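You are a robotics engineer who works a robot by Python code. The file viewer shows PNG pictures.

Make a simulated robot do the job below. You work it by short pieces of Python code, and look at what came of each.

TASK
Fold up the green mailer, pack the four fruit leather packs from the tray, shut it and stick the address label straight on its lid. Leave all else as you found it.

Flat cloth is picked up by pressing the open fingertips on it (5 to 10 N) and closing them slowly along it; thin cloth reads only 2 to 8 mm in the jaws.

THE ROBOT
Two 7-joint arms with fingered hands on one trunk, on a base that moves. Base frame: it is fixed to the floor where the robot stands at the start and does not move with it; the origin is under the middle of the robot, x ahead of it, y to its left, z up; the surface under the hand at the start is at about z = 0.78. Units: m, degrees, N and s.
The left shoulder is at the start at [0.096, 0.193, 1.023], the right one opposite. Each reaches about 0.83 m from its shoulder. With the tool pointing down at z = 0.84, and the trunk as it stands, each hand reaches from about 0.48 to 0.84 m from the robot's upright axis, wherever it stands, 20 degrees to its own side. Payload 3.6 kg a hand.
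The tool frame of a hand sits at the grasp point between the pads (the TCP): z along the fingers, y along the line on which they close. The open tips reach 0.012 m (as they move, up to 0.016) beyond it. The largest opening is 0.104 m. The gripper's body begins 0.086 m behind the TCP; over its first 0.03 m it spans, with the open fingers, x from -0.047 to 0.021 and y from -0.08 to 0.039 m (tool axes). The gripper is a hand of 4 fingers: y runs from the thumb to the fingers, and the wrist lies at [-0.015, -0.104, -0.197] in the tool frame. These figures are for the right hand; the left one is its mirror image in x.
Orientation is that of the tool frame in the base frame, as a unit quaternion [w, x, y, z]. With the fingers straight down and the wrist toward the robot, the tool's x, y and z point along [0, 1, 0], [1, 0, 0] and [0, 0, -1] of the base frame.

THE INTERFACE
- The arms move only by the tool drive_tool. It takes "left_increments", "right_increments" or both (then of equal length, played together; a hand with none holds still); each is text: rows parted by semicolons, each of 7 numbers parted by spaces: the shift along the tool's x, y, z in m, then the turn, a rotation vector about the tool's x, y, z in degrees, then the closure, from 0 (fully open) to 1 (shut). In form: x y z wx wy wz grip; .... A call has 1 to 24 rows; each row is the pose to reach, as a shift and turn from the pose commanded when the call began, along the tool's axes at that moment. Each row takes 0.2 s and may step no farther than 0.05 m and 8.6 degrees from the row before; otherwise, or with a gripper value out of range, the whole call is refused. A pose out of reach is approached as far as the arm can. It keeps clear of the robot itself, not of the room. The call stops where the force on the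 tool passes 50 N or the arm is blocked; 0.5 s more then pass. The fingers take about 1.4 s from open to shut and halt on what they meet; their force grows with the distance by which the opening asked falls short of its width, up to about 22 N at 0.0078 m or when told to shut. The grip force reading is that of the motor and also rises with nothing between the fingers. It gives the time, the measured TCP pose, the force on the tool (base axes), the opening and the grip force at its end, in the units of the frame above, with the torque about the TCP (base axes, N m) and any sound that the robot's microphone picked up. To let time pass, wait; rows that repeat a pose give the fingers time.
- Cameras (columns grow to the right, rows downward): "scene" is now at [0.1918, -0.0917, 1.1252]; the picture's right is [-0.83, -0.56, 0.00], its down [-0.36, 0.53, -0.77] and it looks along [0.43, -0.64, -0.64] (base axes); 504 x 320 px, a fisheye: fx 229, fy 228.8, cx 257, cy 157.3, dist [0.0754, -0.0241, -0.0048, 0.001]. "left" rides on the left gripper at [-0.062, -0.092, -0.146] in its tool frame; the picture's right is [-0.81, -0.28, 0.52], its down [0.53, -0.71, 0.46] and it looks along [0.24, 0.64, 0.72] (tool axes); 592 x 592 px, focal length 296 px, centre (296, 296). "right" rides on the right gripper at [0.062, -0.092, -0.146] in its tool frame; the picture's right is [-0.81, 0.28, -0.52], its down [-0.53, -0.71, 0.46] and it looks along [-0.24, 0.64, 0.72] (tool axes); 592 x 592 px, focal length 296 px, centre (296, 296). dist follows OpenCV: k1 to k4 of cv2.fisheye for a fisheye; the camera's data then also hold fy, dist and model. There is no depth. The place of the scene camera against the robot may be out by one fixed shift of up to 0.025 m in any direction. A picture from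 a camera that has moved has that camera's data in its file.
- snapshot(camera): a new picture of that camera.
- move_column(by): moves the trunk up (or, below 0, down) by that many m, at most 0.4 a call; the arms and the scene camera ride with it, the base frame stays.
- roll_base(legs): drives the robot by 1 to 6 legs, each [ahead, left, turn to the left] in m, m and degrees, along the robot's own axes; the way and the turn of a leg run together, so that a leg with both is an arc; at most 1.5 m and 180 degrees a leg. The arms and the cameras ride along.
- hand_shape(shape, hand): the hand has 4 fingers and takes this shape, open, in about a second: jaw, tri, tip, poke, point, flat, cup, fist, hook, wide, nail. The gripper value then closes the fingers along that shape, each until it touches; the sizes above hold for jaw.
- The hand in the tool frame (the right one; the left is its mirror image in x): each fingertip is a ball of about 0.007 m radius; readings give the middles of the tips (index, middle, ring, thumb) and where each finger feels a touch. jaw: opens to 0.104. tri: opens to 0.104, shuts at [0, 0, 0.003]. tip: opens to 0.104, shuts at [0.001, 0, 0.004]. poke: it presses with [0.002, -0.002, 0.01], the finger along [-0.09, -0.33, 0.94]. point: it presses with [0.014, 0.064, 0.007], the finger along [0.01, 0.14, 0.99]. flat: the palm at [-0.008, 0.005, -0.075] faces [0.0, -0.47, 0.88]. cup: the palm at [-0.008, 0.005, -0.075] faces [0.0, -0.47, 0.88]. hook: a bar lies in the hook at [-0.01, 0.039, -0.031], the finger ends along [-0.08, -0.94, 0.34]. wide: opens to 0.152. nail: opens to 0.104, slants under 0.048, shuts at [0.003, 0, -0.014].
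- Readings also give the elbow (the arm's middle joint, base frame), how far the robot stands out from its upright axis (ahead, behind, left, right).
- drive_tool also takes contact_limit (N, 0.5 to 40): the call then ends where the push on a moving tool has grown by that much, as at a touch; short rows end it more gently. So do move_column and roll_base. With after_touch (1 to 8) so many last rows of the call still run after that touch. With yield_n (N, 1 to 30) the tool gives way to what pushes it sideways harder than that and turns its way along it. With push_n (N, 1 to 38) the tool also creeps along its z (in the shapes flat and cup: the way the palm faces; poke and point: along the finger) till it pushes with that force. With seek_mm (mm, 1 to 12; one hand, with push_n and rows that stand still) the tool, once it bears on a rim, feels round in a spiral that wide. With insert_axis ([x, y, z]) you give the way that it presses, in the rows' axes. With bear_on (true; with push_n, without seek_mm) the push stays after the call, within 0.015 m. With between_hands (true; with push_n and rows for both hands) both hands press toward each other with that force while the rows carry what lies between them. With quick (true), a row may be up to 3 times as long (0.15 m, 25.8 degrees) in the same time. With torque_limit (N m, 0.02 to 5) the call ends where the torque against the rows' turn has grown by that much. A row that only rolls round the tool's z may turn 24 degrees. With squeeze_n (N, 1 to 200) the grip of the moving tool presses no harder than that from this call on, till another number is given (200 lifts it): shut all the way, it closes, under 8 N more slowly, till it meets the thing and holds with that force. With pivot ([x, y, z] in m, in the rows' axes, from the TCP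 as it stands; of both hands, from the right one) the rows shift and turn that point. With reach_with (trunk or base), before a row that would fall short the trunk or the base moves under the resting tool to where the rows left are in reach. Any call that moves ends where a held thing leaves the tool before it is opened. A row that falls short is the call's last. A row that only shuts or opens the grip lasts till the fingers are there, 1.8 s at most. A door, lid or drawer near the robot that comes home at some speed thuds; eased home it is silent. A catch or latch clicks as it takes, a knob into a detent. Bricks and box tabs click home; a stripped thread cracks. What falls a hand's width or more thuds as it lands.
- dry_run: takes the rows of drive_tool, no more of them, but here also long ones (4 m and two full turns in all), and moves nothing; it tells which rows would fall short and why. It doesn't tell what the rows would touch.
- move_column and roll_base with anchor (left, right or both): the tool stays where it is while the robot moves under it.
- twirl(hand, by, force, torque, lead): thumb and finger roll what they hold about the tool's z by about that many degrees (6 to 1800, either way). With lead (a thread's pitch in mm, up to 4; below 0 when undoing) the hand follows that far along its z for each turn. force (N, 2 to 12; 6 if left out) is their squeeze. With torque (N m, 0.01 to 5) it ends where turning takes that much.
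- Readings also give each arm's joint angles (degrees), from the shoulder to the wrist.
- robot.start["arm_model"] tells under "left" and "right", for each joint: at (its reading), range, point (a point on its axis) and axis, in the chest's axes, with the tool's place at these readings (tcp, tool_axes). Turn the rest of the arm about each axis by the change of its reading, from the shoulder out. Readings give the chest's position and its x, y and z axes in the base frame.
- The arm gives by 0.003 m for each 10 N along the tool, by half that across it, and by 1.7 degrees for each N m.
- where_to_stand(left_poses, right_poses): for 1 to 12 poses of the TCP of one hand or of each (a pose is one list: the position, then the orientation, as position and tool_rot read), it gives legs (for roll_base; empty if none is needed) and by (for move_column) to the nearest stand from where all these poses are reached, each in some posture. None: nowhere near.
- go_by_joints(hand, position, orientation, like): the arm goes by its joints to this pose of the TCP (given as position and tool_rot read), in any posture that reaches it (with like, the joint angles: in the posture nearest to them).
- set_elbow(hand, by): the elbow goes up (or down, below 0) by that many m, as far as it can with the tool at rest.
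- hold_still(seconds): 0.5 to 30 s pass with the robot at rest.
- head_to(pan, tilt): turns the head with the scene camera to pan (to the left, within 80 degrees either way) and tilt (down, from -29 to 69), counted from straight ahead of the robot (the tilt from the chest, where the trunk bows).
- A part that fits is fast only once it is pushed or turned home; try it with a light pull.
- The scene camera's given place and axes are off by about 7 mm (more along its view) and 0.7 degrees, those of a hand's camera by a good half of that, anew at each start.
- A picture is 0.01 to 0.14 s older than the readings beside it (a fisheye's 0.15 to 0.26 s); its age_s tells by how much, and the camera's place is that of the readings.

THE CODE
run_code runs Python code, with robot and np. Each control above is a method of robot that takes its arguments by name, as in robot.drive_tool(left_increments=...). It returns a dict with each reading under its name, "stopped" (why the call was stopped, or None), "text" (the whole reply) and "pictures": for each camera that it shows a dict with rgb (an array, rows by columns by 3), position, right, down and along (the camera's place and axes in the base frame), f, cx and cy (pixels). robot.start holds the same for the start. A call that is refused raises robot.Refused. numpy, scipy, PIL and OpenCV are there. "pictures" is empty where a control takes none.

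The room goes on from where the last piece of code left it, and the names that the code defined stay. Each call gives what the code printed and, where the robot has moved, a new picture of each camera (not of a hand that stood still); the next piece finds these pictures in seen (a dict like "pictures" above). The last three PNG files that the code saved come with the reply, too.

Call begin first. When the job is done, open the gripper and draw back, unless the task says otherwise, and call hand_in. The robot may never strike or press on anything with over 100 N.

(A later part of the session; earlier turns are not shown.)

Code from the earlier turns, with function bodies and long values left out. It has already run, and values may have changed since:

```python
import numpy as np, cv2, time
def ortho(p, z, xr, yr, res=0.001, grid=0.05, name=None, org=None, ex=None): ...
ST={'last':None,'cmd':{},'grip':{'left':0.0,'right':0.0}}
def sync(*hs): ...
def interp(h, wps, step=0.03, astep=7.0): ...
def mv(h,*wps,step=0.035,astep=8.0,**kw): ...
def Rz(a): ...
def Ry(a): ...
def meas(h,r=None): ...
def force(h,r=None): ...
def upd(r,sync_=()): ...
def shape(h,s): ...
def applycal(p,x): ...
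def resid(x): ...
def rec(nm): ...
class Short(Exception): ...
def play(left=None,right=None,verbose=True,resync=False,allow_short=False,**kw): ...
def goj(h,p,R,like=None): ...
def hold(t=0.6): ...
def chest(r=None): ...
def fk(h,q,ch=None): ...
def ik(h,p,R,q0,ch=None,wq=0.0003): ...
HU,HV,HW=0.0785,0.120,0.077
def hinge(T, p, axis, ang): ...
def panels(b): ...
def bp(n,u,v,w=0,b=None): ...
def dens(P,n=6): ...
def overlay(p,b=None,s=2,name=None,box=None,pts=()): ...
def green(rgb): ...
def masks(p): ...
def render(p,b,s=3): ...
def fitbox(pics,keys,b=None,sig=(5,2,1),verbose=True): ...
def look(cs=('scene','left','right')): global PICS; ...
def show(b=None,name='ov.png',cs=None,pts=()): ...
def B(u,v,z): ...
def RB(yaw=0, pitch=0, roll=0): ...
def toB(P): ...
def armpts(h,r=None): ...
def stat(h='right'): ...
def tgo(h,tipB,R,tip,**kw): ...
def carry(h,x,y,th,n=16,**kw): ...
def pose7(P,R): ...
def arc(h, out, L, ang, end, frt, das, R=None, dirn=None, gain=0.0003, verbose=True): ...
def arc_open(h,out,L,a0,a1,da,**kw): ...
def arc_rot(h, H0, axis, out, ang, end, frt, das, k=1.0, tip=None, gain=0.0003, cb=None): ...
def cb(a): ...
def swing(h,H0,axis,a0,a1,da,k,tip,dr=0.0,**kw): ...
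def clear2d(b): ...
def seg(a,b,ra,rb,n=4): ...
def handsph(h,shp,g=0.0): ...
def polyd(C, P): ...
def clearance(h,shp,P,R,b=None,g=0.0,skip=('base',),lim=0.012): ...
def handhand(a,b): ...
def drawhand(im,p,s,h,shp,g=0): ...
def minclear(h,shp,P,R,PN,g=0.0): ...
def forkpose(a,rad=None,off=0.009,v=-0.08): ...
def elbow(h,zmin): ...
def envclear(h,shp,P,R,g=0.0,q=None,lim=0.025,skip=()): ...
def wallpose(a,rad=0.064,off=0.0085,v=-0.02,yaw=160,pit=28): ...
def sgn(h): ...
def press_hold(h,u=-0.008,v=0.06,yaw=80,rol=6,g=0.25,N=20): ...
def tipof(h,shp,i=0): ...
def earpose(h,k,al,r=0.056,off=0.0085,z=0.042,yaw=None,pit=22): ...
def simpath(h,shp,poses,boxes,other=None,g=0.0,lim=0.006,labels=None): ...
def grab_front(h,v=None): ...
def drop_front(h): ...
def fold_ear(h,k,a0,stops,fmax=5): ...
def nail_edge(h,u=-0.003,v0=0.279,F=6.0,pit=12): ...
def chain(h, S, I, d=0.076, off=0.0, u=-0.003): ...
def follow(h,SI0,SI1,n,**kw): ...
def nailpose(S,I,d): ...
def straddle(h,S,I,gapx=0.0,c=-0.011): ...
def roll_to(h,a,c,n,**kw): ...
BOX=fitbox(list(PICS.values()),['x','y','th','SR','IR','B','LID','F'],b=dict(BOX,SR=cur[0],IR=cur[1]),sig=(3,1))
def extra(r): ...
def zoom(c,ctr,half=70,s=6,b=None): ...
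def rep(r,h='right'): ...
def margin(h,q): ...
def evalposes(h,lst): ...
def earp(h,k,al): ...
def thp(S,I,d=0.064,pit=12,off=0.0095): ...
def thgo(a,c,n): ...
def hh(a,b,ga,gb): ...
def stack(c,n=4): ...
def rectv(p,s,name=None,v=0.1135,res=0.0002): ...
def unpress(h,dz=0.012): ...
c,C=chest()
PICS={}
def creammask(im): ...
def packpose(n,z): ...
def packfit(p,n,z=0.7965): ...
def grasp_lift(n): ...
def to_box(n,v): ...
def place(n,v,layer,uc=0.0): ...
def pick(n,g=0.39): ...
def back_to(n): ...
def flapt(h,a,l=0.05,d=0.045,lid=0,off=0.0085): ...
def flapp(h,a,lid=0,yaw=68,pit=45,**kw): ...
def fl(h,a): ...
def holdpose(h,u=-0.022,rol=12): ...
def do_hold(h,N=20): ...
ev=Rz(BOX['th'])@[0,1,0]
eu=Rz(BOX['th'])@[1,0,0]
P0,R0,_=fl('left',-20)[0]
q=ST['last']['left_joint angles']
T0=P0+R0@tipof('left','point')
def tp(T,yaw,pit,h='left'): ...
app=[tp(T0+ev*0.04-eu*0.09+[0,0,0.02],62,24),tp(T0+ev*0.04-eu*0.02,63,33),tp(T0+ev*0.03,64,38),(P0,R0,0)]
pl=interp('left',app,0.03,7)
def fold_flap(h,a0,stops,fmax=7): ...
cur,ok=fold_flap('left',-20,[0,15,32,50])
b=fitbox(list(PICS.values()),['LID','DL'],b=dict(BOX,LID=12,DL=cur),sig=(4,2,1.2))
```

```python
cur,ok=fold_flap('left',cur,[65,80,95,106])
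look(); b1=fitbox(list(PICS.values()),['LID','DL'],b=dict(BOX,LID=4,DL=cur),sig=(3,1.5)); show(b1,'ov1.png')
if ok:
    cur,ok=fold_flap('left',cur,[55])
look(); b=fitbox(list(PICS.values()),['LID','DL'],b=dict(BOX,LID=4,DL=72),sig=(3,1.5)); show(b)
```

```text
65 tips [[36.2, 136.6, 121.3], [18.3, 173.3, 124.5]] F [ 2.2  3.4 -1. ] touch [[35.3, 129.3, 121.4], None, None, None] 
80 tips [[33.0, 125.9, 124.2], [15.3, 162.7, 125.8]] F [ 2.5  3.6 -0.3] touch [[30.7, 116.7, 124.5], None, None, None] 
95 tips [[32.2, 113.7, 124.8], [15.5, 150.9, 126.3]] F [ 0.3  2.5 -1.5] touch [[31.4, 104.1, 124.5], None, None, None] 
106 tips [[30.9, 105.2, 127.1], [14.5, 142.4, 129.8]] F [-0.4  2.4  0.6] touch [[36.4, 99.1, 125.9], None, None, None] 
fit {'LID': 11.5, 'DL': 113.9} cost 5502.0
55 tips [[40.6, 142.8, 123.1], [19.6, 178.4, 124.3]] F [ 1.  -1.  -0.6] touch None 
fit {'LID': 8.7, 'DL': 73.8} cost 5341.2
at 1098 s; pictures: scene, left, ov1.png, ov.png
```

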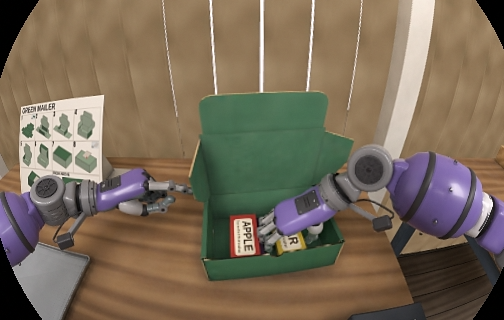

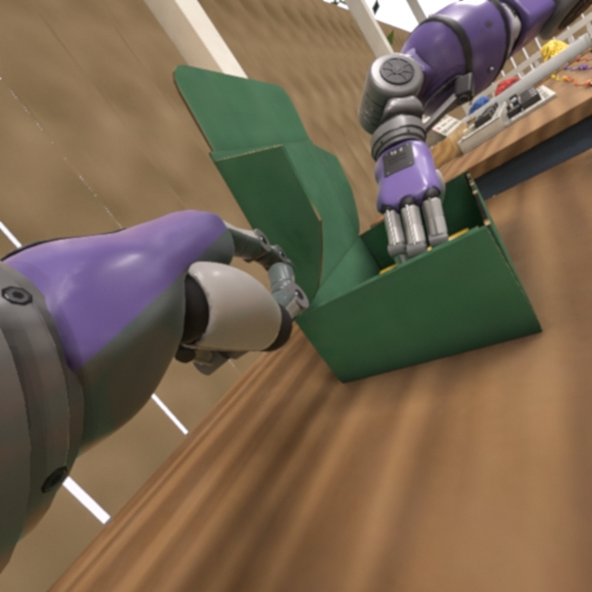

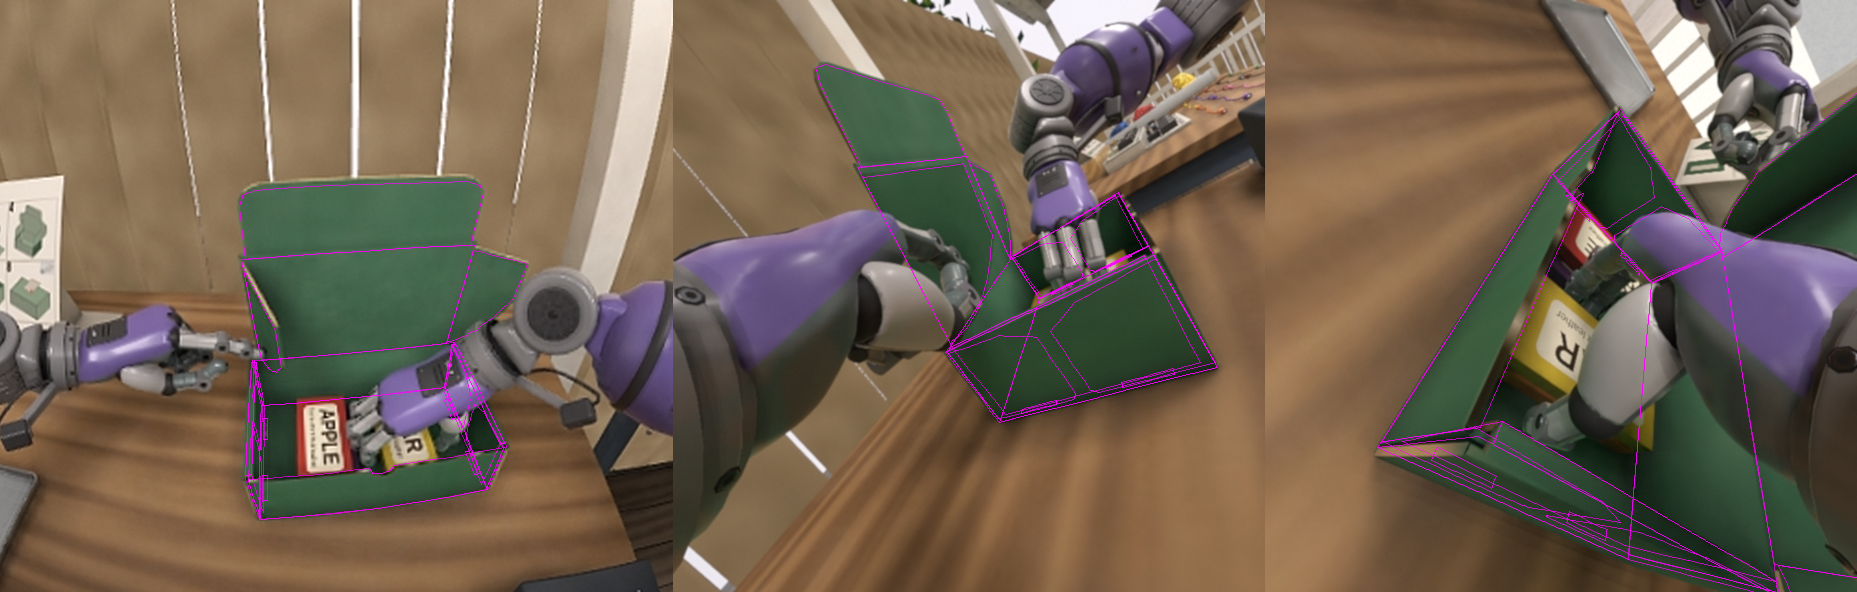

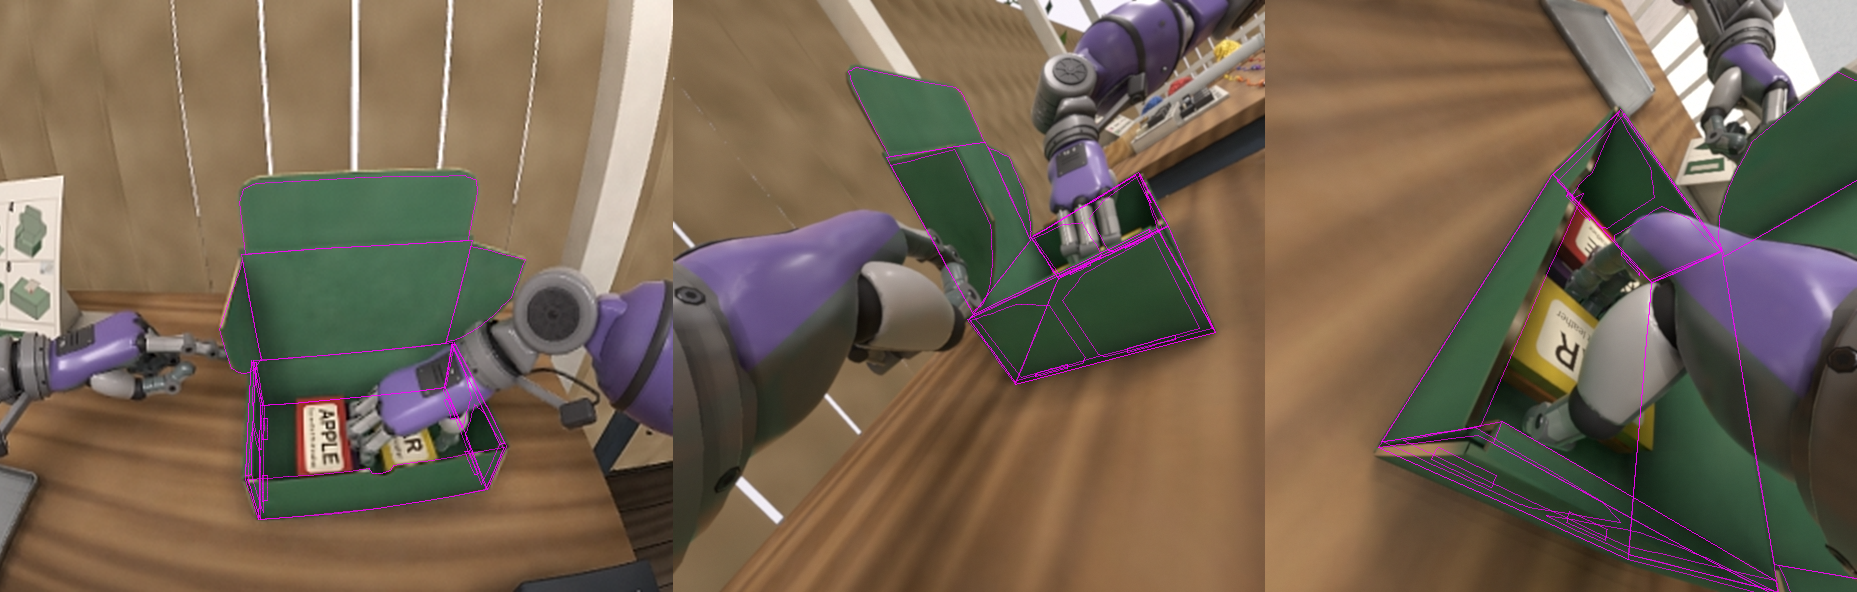

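```python
cur,ok=fold_flap('left',cur,[90,106,114]); hold(0.8)
look(); b1=fitbox(list(PICS.values()),['LID','DL'],b=dict(BOX,LID=10,DL=120),sig=(3,1.5))
cur,ok=fold_flap('left',cur,[58])
look(); b=fitbox(list(PICS.values()),['LID','DL'],b=dict(BOX,LID=8,DL=80),sig=(3,1.5)); show(b)
```

```text
90 tips [[32.4, 117.9, 125.0], [15.2, 155.0, 127.2]] F [-0.6  1.2  0.3] touch [[28.8, 109.5, 123.5], None, None, None] 
106 tips [[33.6, 106.3, 128.8], [16.2, 143.3, 129.6]] F [-0.3  2.4 -1.8] touch [[37.9, 99.8, 127.5], None, None, None] 
114 tips [[32.8, 99.7, 129.0], [16.4, 135.8, 130.4]] F [-0.8  3.5  0. ] touch [[38.9, 93.6, 128.1], None, None, None] 
fit {'LID': 7.9, 'DL': 124.3} cost 5592.0
58 tips [[37.7, 140.9, 123.3], [16.9, 176.9, 124.5]] F [-0.1  0.1 -0.3] touch None 
fit {'LID': 7.6, 'DL': 84.4} cost 5344.9
at 1104 s; pictures: scene, ov.png
```

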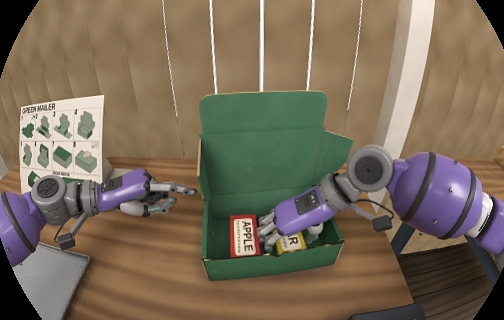

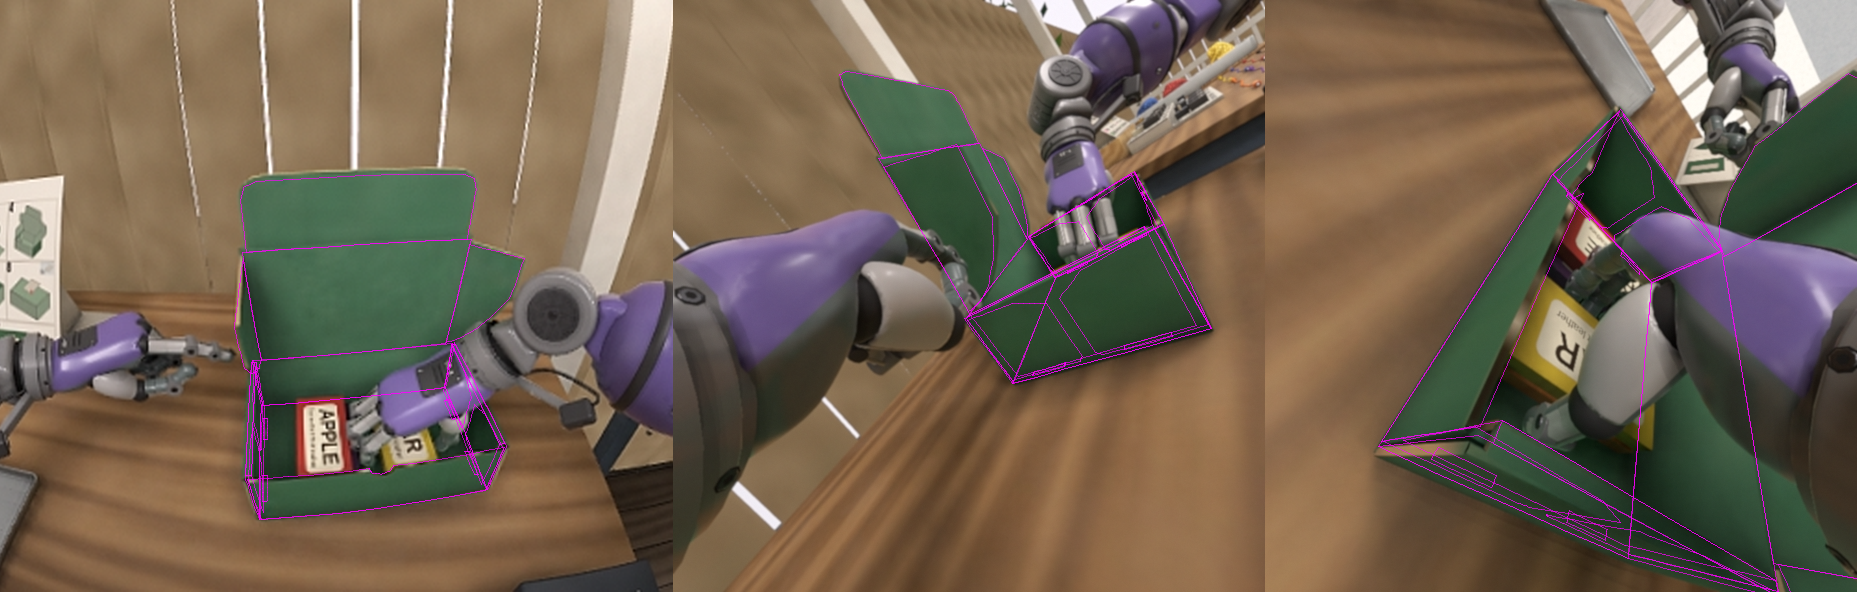

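```python
BOX.update(DL=84,LID=7.5)
P,R=ST['cmd']['left']; mv('left',(P+ev*0.04-eu*0.03,R),(B(-0.09,0.20,0.18),RB(-45,10)),verbose=False)
unpress('right',0.015); P,R=ST['cmd']['right']
mv('right',(P+[0,0,0.04],R),(P+[-0.01,0,0.11],R),(B(-0.06,-0.22,0.17),RB(70,15)),step=0.025,verbose=False); rep(ST['last'])
shape('left','tip'); shape('right','point'); sync()
P,R=B(-0.012,0.003,0.012),RB(0,0); q=ik('left',P,R,ST['last']['left_joint angles'])
print(np.round(q[0]),q[1],clearance('left','tip',P,R,dict(BOX,LID=24,DR=120),g=0.55,lim=0.03),[hh(('left','tip',P,R),('right','point')+fl('right',a)[0][:2],0.55,0) for a in (70,116)],envclear('left','tip',P,R,g=0.55,q=q[0],lim=0.06,skip=('table',)))
look(); b=fitbox(list(PICS.values()),['x','y','th','LID','DL','DR','TK'],sig=(3,1.5)); BOX.update(b)
ortho(PICS['scene'],0.809,(-0.09,0.09),(-0.13,0.13),res=0.0003,grid=0.02,name='o.png',org=(BOX['x'],BOX['y']),ex=(np.cos(np.radians(BOX['th'])),np.sin(np.radians(BOX['th']))))
```

```text
gap 0.0724 gf 0.0 {} tips [[-24.1, -0.3, 16.4], [-18.5, -88.5, 18.4]] F [-0.2 -0.1  0. ] touch None 
gap 0.0724 gf 0.2 {} tips [[-51.8, -177.7, 176.9], [-74.8, -260.1, 154.9]] F [-1.4 -0.1  0. ] touch None 
[  93.   18.  -73.  109.   26. -101.   81.] 1.9907005594316383e-05 {'F': (18, [0, -36, -48])} [0.113, 0.079] {}
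fit {'x': np.float64(0.713), 'y': np.float64(-0.1842), 'th': 7.6, 'LID': 7.7, 'DL': 88.3, 'DR': 4.9, 'TK': -3.2} cost 3018.7
at 1114 s; pictures: scene, right, left, o.png
```

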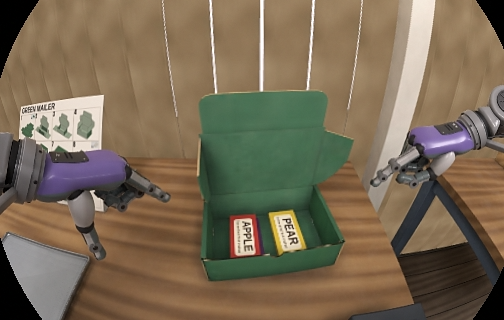

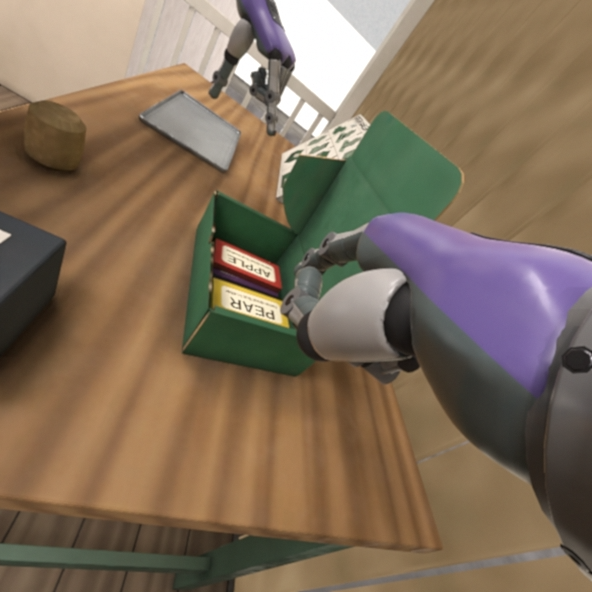

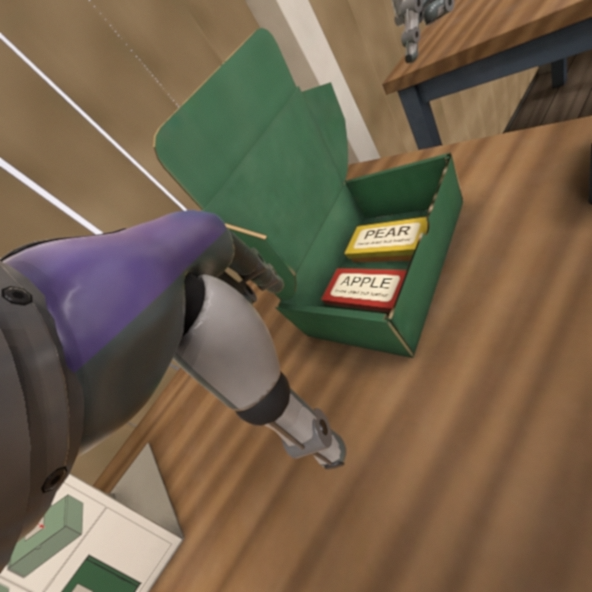

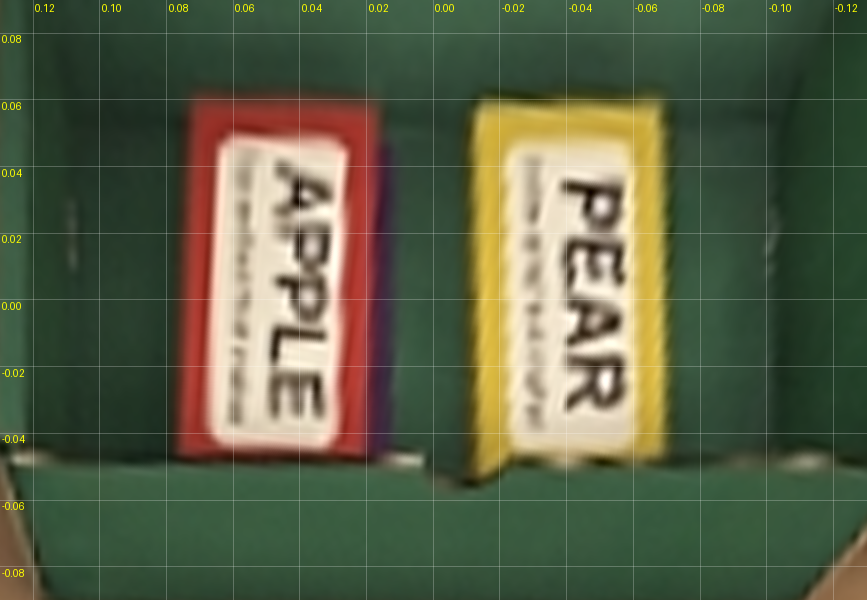

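```python
BOX.update(DR=0,TK=0,DL=86)
P,R=B(-0.012,0.001,0.012),RB(0,0); g=0.55
w=[(B(-0.10,0.17,0.18),RB(-45,8),g),(B(-0.07,0.02,0.15),RB(-10,2),g),(P+[0,0,0.10],R,g),(P+[0,0,0.04],R,g)]
pl=interp('left',w,0.035,8); print([clearance('left','tip',*p[:2],g=p[2],lim=0.015) for p in pl])
play(left=pl,verbose=False); stat('left'); print(np.round(ST['last']['left_joint angles']),ST['last']['left_fingertips'])
r=mv('left',(P+[0,0,0.006],R,g),step=0.01,contact_limit=4,verbose=False); stat('left'); sync('left')
assert toB(meas('left')[0])[2]<0.022
P,R=ST['cmd']['left']; mv('left',*[(P,R)]*10,push_n=20,bear_on=True,verbose=False); stat('left')
def fl(h,a):
    lid=float(np.interp(a,[-20,0,30,50,90,120],[7,7,17,16,10,8])); yaw=float(np.interp(a,[0,50,90],[64,66,72]))-(0 if h=='left' else 5)
    return flapp(h,a,lid,yaw,pit=38,l=0.052,d=0.047)+(0,),lid
P0,R0,_=fl('right',-24)[0]; T0=P0+R0@tipof('right','point')
app=[tp(T0-ev*0.045-eu*0.07+[0,0,0.02],60,26,'right'),tp(T0-ev*0.045-eu*0.02,59,33,'right'),tp(T0-ev*0.03,59,38,'right'),(P0,R0,0)]
pl=interp('right',app,0.03,7)
simpath('right','point',[p[:2] for p in pl],[BOX]*len(pl),lim=0.02)
```

```text
[{}, {}, {}, {}, {}, {}, {}, {}, {}, {}, {}]
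tips [[16.8, 0.7, 48.1], [-45.4, 0.5, 48.8]] F [0.3 1.  1.6] touch None 
[114.  20. -88. 110.  44. -96.  94.] [[0.0003, 0.0312, 0.0038], [0.0078, -0.0043, -0.0469], [0.0248, -0.0065, -0.0548], [-0.0004, -0.031, 0.0033]]
tips [[17.1, 0.8, 13.8], [-45.2, 0.5, 14.5]] F [ 0.2 -0.4  0.4] touch None 
tips [[14.9, 0.9, 11.2], [-47.3, 1.3, 11.2]] F [-2.3  2.4 19.7] touch [[18.1, -2.4, 2.7], None, None, [-50.8, -2.8, 1.8]] 
0 [101, 68, -56, 91, 127, -71, -59] 0.0 {} {} 
1 [99, 66, -56, 87, 128, -68, -61] 0.0 {} {} 
2 [97, 64, -55, 82, 130, -66, -64] 0.0 {} {} 
3 [96, 62, -55, 78, 131, -65, -67] 0.0 {} {} 
4 [95, 57, -54, 70, 133, -65, -72] 0.0 {'DR': (16, [14, 61, 0])} {} 
5 [95, 51, -52, 61, 135, -67, -78] 0.0 {'DR': (16, [14, 61, 0])} {} 
6 [94, 46, -51, 54, 137, -67, -82] 0.0 {} {} 
7 [92, 47, -51, 62, 136, -61, -79] 0.0 {'DR': (3, [17, 31, -27])} {}
at 1123 s; pictures: scene, left
```

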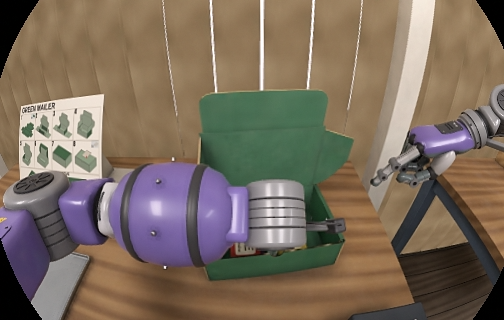

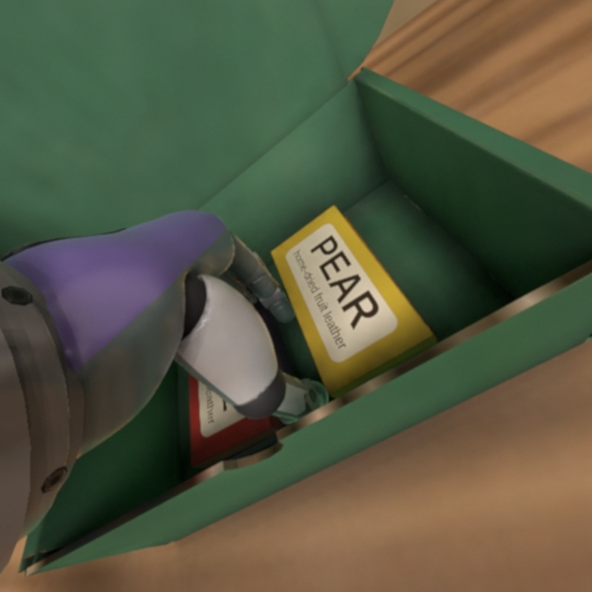

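```python
play(right=pl,verbose=False); stat('right'); print(np.round(ST['last']['right_joint angles']),np.round(armpts('right')[3:6],3).tolist())
cur,ok=fold_flap('right',-24,[0,15,32,50,65,80,95,108])
look(); b1=fitbox(list(PICS.values()),['LID','DR'],b=dict(BOX,LID=12,DR=cur+4),sig=(3,1.5)); show(b1,'ov1.png')
if ok: cur,ok=fold_flap('right',cur,[55])
look(); b=fitbox(list(PICS.values()),['LID','DR'],b=dict(BOX,LID=11,DR=74),sig=(3,1.5)); show(b)
```

```text
tips [[98.6, -150.2, 134.4], [74.3, -183.0, 136.2]] F [0.1 0.9 0.4] touch None 
[ 92.  47. -52.  62. 136. -61. -79.] [[0.468, -0.576, 0.969], [0.563, -0.589, 0.96], [0.757, -0.563, 0.966]]
0 tips [[80.4, -157.5, 132.1], [56.1, -190.3, 133.9]] F [1.5 0.4 0. ] touch [[61.5, -177.3, 151.7], None, None, None] 
15 tips [[66.0, -158.2, 127.9], [40.1, -191.4, 130.0]] F [ 0.8 -0.7 -1.6] touch [[47.2, -175.5, 146.4], None, None, None] 
32 tips [[49.8, -155.2, 124.8], [24.3, -188.9, 127.2]] F [ 2.2 -0.5  0.9] touch [[44.9, -152.1, 124.8], None, None, None] 
50 tips [[37.4, -147.7, 119.9], [13.5, -180.9, 122.1]] F [ 4.2 -2.7  0.8] touch [[37.3, -139.5, 117.4], None, None, None] 
65 tips [[31.6, -141.5, 118.5], [9.0, -175.2, 121.9]] F [ 4.9 -4.4  1. ] touch [[32.4, -132.7, 118.1], None, None, None] 
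80 tips [[23.8, -124.7, 119.7], [6.1, -162.3, 121.7]] F [ 0.8 -2.2 -0.3] touch [[22.5, -115.8, 119.2], None, None, None] 
95 tips [[22.9, -114.4, 124.2], [2.9, -152.1, 125.4]] F [-0.3 -2.8  0.3] touch [[22.9, -105.7, 123.3], None, None, None] 
108 tips [[27.7, -103.4, 123.4], [6.3, -140.3, 125.0]] F [-0.3 -3.   0.6] touch [[32.4, -97.2, 122.6], None, None, None] 
fit {'LID': 12.3, 'DR': 109.4} cost 6280.1
55 tips [[31.2, -143.3, 117.8], [8.5, -177.8, 120.5]] F [-1.2 -0.   0.3] touch None 
fit {'LID': 11.8, 'DR': 74.0} cost 6120.5
at 1137 s; pictures: scene, right, ov1.png, ov.png
```

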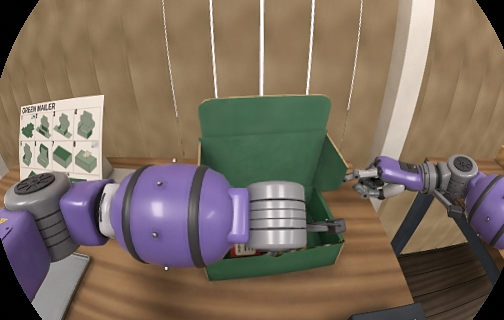

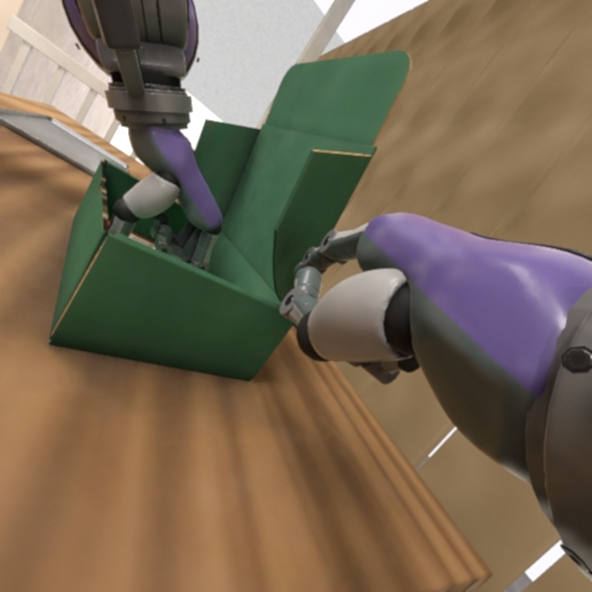

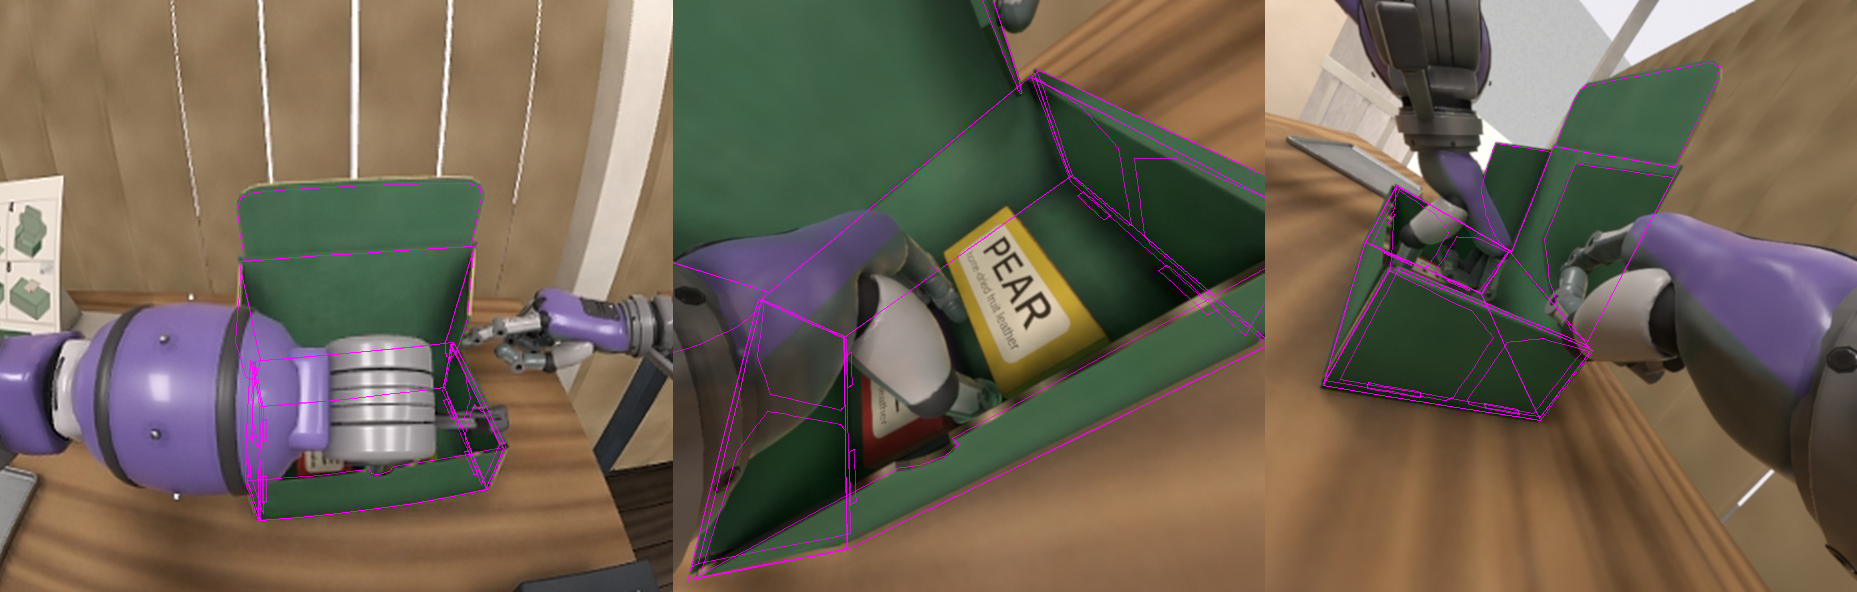

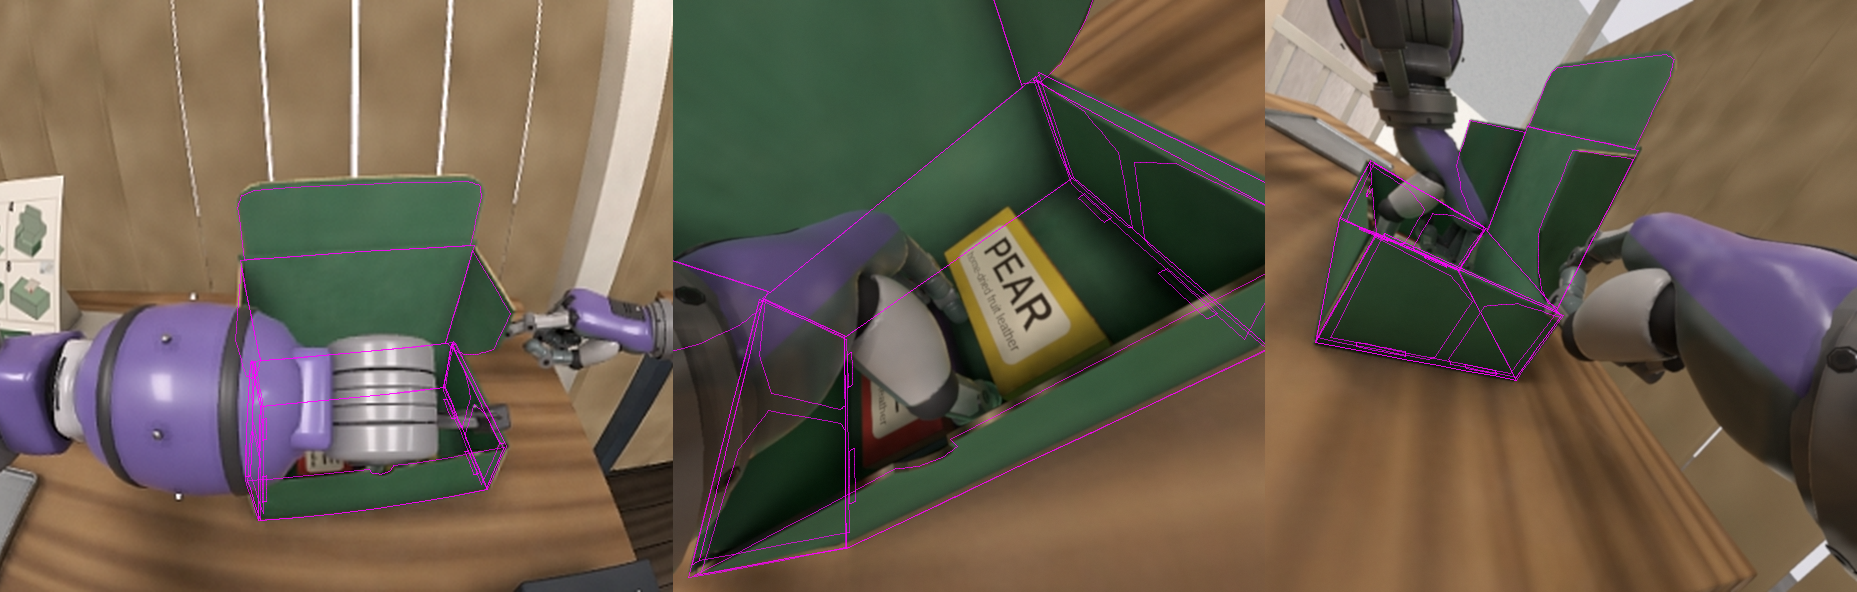

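```python
cur,ok=fold_flap('right',cur,[90,108,117]); hold(0.8)
cur,ok=fold_flap('right',cur,[58])
P,R=ST['cmd']['right']; mv('right',(P-ev*0.04-eu*0.02,R),verbose=False)
look(); b=fitbox(list(PICS.values()),['LID','DR','TK'],b=dict(BOX,LID=11,DR=86),sig=(3,1.5)); show(b)
```

```text
90 tips [[24.1, -119.9, 120.3], [4.3, -156.2, 123.1]] F [-0.1 -1.4 -0.3] touch [[23.8, -110.7, 119.4], None, None, None] 
108 tips [[24.7, -104.1, 122.3], [4.9, -140.4, 125.0]] F [ 0.1 -2.8  0.1] touch [[31.0, -97.3, 123.7], None, None, None] 
117 tips [[28.0, -96.1, 123.0], [6.6, -131.9, 125.1]] F [ 0.2 -1.6  0.2] touch [[33.8, -90.1, 122.3], None, None, None] 
58 tips [[30.7, -140.5, 120.4], [7.9, -175.2, 122.5]] F [-0.   0.8 -0.8] touch None 
fit {'LID': 8.1, 'DR': 83.7, 'TK': 1.0} cost 6743.3
at 1145 s; pictures: scene, right, ov.png
```

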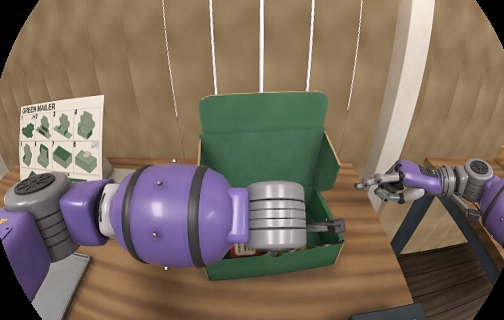

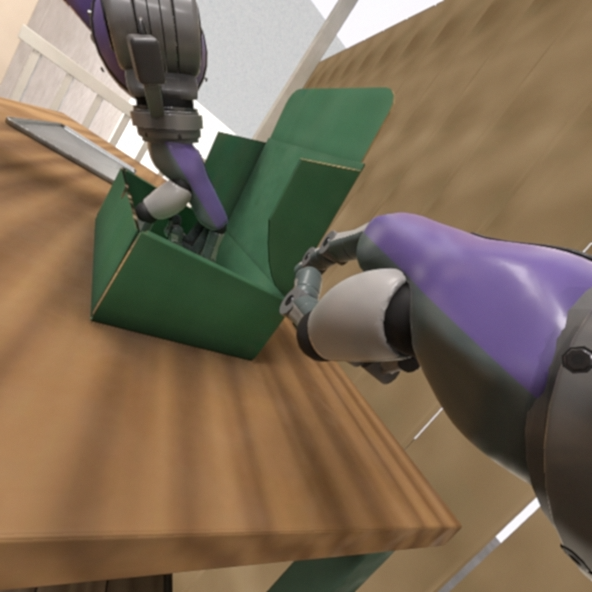

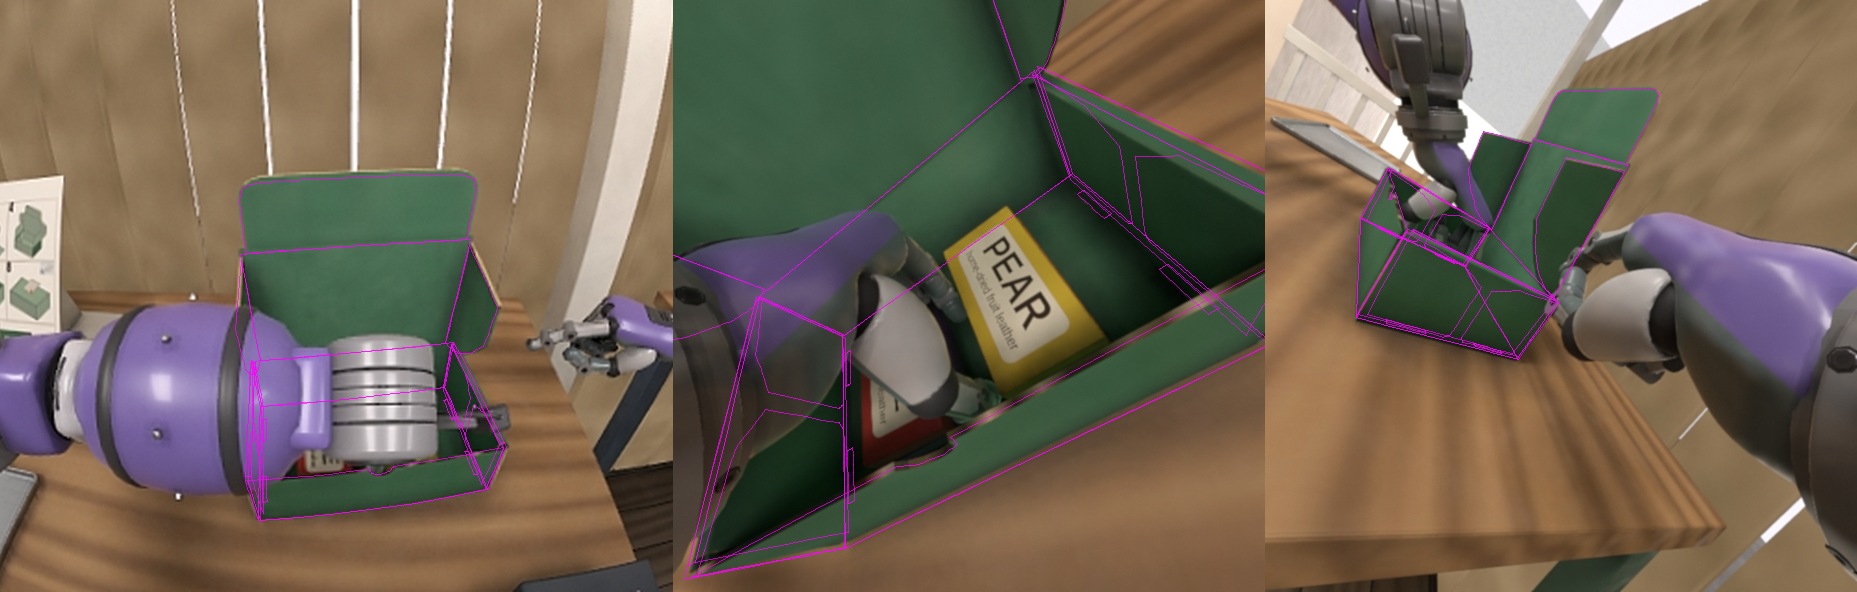

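```python
BOX.update(DR=84,DL=85,LID=8,TK=0)
unpress('left',0.015); P,R=ST['cmd']['left']
mv('left',(P+[0,0,0.04],R),(P+[0,0,0.10],R),(B(-0.09,0.04,0.15),RB(-15,2)),(B(-0.11,0.20,0.18),RB(-45,8)),step=0.03,verbose=False); rep(ST['last'],'left')
P,R=ST['cmd']['right']; mv('right',(B(-0.05,-0.25,0.22),RB(50,15)),verbose=False)
shape('right','jaw'); sync('right')
L1_=HU+HW+0.150
def tuckpt(lid,tk,d,v=0.0,off=0.0): return bp('TK',L1_+d,v,-off,dict(BOX,LID=lid,TK=tk))
def pinch(lid,tk,pit,d=0.054,v=-0.01):
    R=RB(0,pit); return tuckpt(lid,tk,d,v)-R@[0,0,0.003],R
PP=[(8,0,14),(12,20,26),(12,45,42),(12,70,58),(12,95,74)]
c,C=chest()
for dx in (0,-0.05,-0.10):
    q=ST['last']['right_joint angles']; print(dx)
    for a in PP:
        P,R=pinch(*a); q,e1,e2=ik('right',P,R,q,(c+[dx,0,0],C)); pts=fk('right',q,(c+[dx,0,0],C))[2]
        print('  ',a,np.round(q).astype(int).tolist(),round(e1,3),clearance('right','jaw',P,R,dict(BOX,LID=a[0],TK=a[1]),g=0.97,lim=0.012),np.round(pts[3],2),np.round(pts[5],2))
```

```text
gap 0.0477 gf 0.0 {} tips [[16.9, 1.4, 17.0], [-47.0, 0.6, 18.6]] F [ 0.4 -0.9  0.1] touch None 
t=1148.7 stopped=None
 left: p=[ 0.6032 -0.0873  0.9423] F=[ 0.2 -0.9 -0.5] gap=0.0476 gf=0.0 q=[119, 52, -71, 144, 61, -86, 69]
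 left hand out of reach, approached as far as the arm can: row 10 (row 10: joint 4 at its end (1 is at the shoulder); short by 0.01 m and 2.0 degrees)
  left err mm [ 25.5 -86.9 -17.7] deg 16.8
Traceback (most recent call last):
  File "code168", line 3, in <module>
    mv('left',(P+[0,0,0.04],R),(P+[0,0,0.10],R),(B(-0.09,0.04,0.15),RB(-15,2)),(B(-0.11,0.20,0.18),RB(-45,8)),step=0.03,verbose=False); rep(ST['last'],'left')
    ~~^^^^^^^^^^^^^^^^^^^^^^^^^^^^^^^^^^^^^^^^^^^^^^^^^^^^^^^^^^^^^^^^^^^^^^^^^^^^^^^^^^^^^^^^^^^^^^^^^^^^^^^^^^^^^^^^^^^^^^^^^^^^^^^^
Short: fell short
at 1149 s; pictures: scene, left
```

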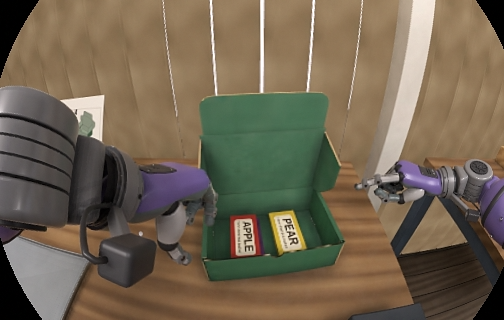

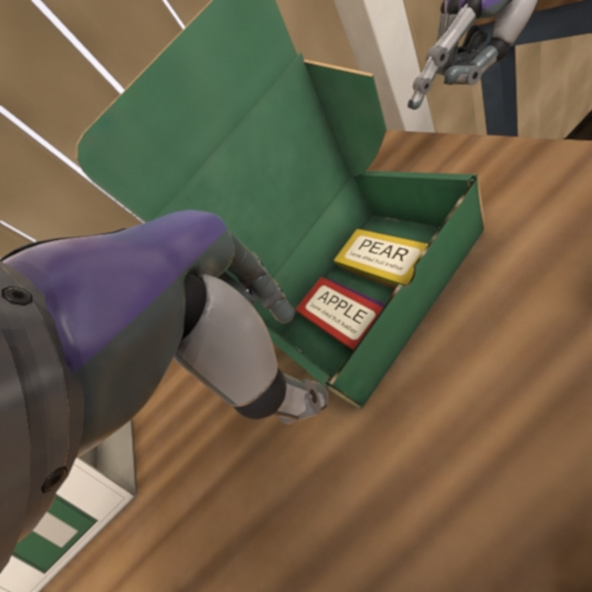

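```python
sync('left')
mv('left',(B(-0.085,0.13,0.17),RB(-50,4)),(B(-0.06,0.24,0.18),RB(-60,10)),step=0.03,verbose=False); rep(ST['last'],'left'); print(np.round(ST['last']['left_joint angles']))
P,R=ST['cmd']['right']; mv('right',(B(-0.03,-0.25,0.22),RB(55,15)),verbose=False)
shape('right','jaw'); sync('right')
L1_=HU+HW+0.150
def tuckpt(lid,tk,d,v=0.0,off=0.0): return bp('TK',L1_+d,v,-off,dict(BOX,LID=lid,TK=tk))
def pinch(lid,tk,pit,d=0.054,v=-0.01):
    R=RB(0,pit); return tuckpt(lid,tk,d,v)-R@[0,0,0.003],R
PP=[(8,0,14),(12,20,26),(12,45,42),(12,70,58),(12,95,74)]
c,C=chest()
for dx in (0,-0.05,-0.10):
    q=ST['last']['right_joint angles']; print(dx)
    for a in PP:
        P,R=pinch(*a); q,e1,e2=ik('right',P,R,q,(c+[dx,0,0],C)); pts=fk('right',q,(c+[dx,0,0],C))[2]
        print('  ',a,np.round(q).astype(int).tolist(),round(e1,3),clearance('right','jaw',P,R,dict(BOX,LID=a[0],TK=a[1]),g=0.97,lim=0.012),np.round(pts[3],2),np.round(pts[5],2))
```

```text
gap 0.0476 gf 0.1 {} tips [[-43.3, 212.6, 180.8], [-75.7, 266.8, 171.1]] F [-0.1  0.2 -0.6] touch None 
[108.  85. -62. 127. 106. -55. -12.]
0
   (8, 0, 14) [123, 25, -60, 106, 49, -97, 59] 0.0 {'TK': (2, [4, 9, 3])} [ 0.56 -0.47  1.09] [ 0.62 -0.22  1.23]
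   (12, 20, 26) [119, 30, -62, 124, 37, -98, 68] 0.0 {'TK': (1, [0, -9, 2])} [ 0.55 -0.49  1.07] [ 0.55 -0.23  1.18]
   (12, 45, 42) [112, 34, -70, 137, 13, -97, 75] 0.0 {'TK': (1, [0, -9, 2])} [ 0.53 -0.51  1.03] [ 0.51 -0.24  1.11]
   (12, 70, 58) [104, 37, -83, 141, -19, -93, 81] 0.0 {'TK': (0, [0, -9, 2])} [ 0.52 -0.52  0.99] [ 0.49 -0.24  1.03]
   (12, 95, 74) [98, 37, -95, 134, -50, -90, 91] 0.0 {'TK': (-1, [0, -15, -8])} [ 0.5  -0.53  0.96] [ 0.49 -0.24  0.94]
-0.05
   (8, 0, 14) [124, 22, -62, 94, 48, -90, 53] 0.0 {'TK': (2, [4, 9, 3])} [ 0.51 -0.46  1.09] [ 0.62 -0.22  1.23]
   (12, 20, 26) [119, 29, -64, 113, 35, -90, 63] 0.0 {'TK': (1, [0, -9, 2])} [ 0.5  -0.49  1.07] [ 0.55 -0.23  1.18]
   (12, 45, 42) [111, 34, -69, 127, 12, -87, 72] 0.0 {'TK': (1, [0, -9, 2])} [ 0.48 -0.51  1.03] [ 0.51 -0.24  1.11]
   (12, 70, 58) [102, 37, -78, 131, -18, -83, 80] 0.0 {'TK': (0, [0, -9, 2])} [ 0.47 -0.52  0.98] [ 0.49 -0.24  1.03]
   (12, 95, 74) [95, 37, -87, 124, -48, -79, 93] 0.0 {'TK': (-1, [0, -15, -8])} [ 0.45 -0.52  0.95] [ 0.49 -0.24  0.94]
-0.1
   (8, 0, 14) [127, 19, -65, 80, 49, -82, 47] 0.0 {'TK': (2, [4, 9, 3])} [ 0.47 -0.44  1.1 ] [ 0.62 -0.22  1.23]
   (12, 20, 26) [120, 27, -66, 102, 36, -82, 59] 0.0 {'TK': (1, [0, -9, 2])} [ 0.46 -0.48  1.07] [ 0.55 -0.23  1.18]
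   (12, 45, 42) [112, 32, -69, 116, 12, -78, 70] 0.0 {'TK': (1, [0, -9, 2])} [ 0.44 -0.5   1.03] [ 0.51 -0.24  1.11]
   (12, 70, 58) [102, 35, -75, 121, -17, -74, 80] 0.0 {'TK': (0, [0, -9, 2])} [ 0.42 -0.52  0.98] [ 0.49 -0.24  1.03]
   (12, 95, 74) [95, 35, -82, 114, -47, -71, 96] 0.0 {'TK': (-1, [0, -15, -8])} [ 0.41 -0.51  0.95] [ 0.49 -0.24  0.94]
at 1154 s; pictures: scene, right, left
```

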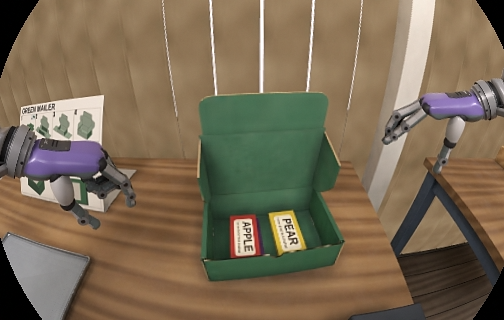

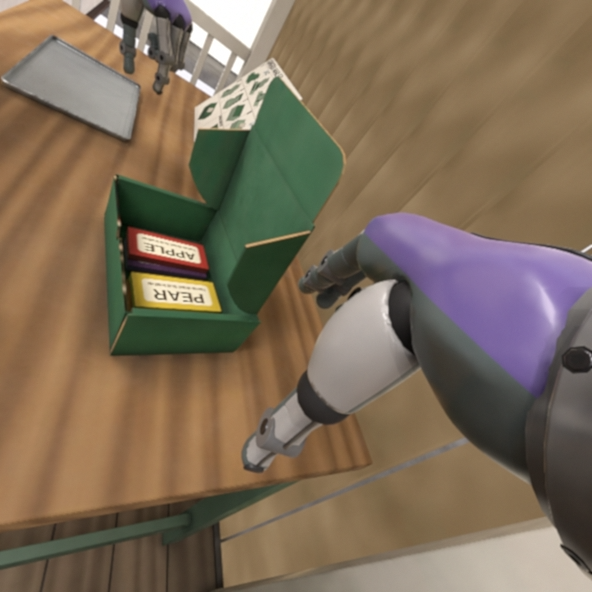

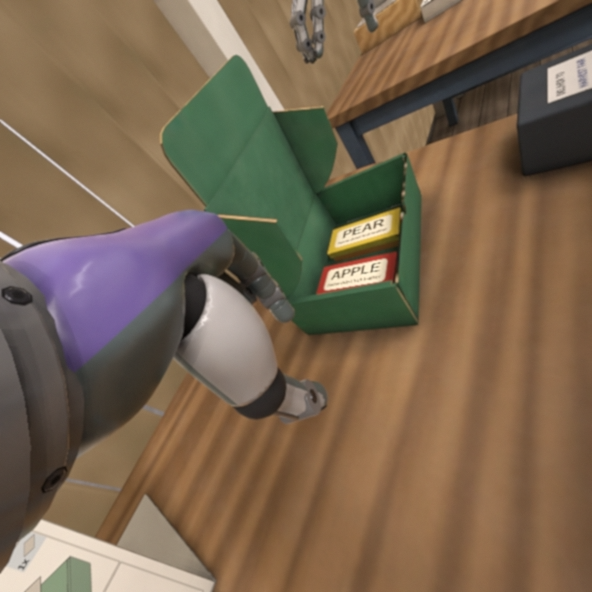

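```python
r=robot.roll_base(legs=[[-0.06,0,0]]); upd(r,('left','right')); print(r['stopped'],r['robot x, y, heading'],chest()[0])
mv('left',(B(-0.05,0.25,0.19),RB(-70,18)),verbose=False)
look(); b=fitbox(list(PICS.values()),['x','y','th','LID','TK','DL','DR'],sig=(3,1.5)); BOX.update(b)
P,R=pinch(BOX['LID'],BOX['TK'],10,d=0.058); zt=R[:,2]
w=[(B(-0.04,-0.19,0.33),RB(35,12),0.6),(P-zt*0.055+[-0.02,0,0],R,0.6),(P-zt*0.045,R,0.6)]
pl=interp('right',w,0.035,8); simpath('right','jaw',[p[:2] for p in pl],[BOX]*len(pl),g=0.5,lim=0.025)
```

```text
None [0.0461, -0.2042, -22.5] [ 0.18811433 -0.16984007  1.0888    ]
fit {'x': np.float64(0.7136), 'y': np.float64(-0.1854), 'th': 7.4, 'LID': 9.6, 'TK': -5.7, 'DL': 88.3, 'DR': 83.7} cost 2109.1
0 [111, 66, -52, 94, 112, -73, -30] 0.0 {} {} 
1 [117, 63, -53, 94, 107, -74, -20] 0.0 {} {} 
2 [122, 59, -54, 93, 101, -76, -12] 0.0 {} {} 
3 [127, 55, -55, 91, 97, -78, -4] 0.0 {} {} 
4 [129, 51, -58, 94, 90, -78, 8] 0.0 {} {} 
5 [131, 47, -60, 96, 83, -78, 19] 0.0 {} {} 
6 [133, 42, -63, 96, 77, -81, 29] 0.0 {} {} 
7 [135, 36, -66, 95, 72, -83, 39] 0.0 {} {} 
8 [137, 30, -68, 92, 67, -87, 47] 0.0 {} {} 
9 [139, 23, -70, 88, 64, -90, 54] 0.0 {} {} 
10 [138, 21, -71, 83, 63, -87, 52] 0.0 {} {}
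at 1157 s; pictures: scene, right, left
```

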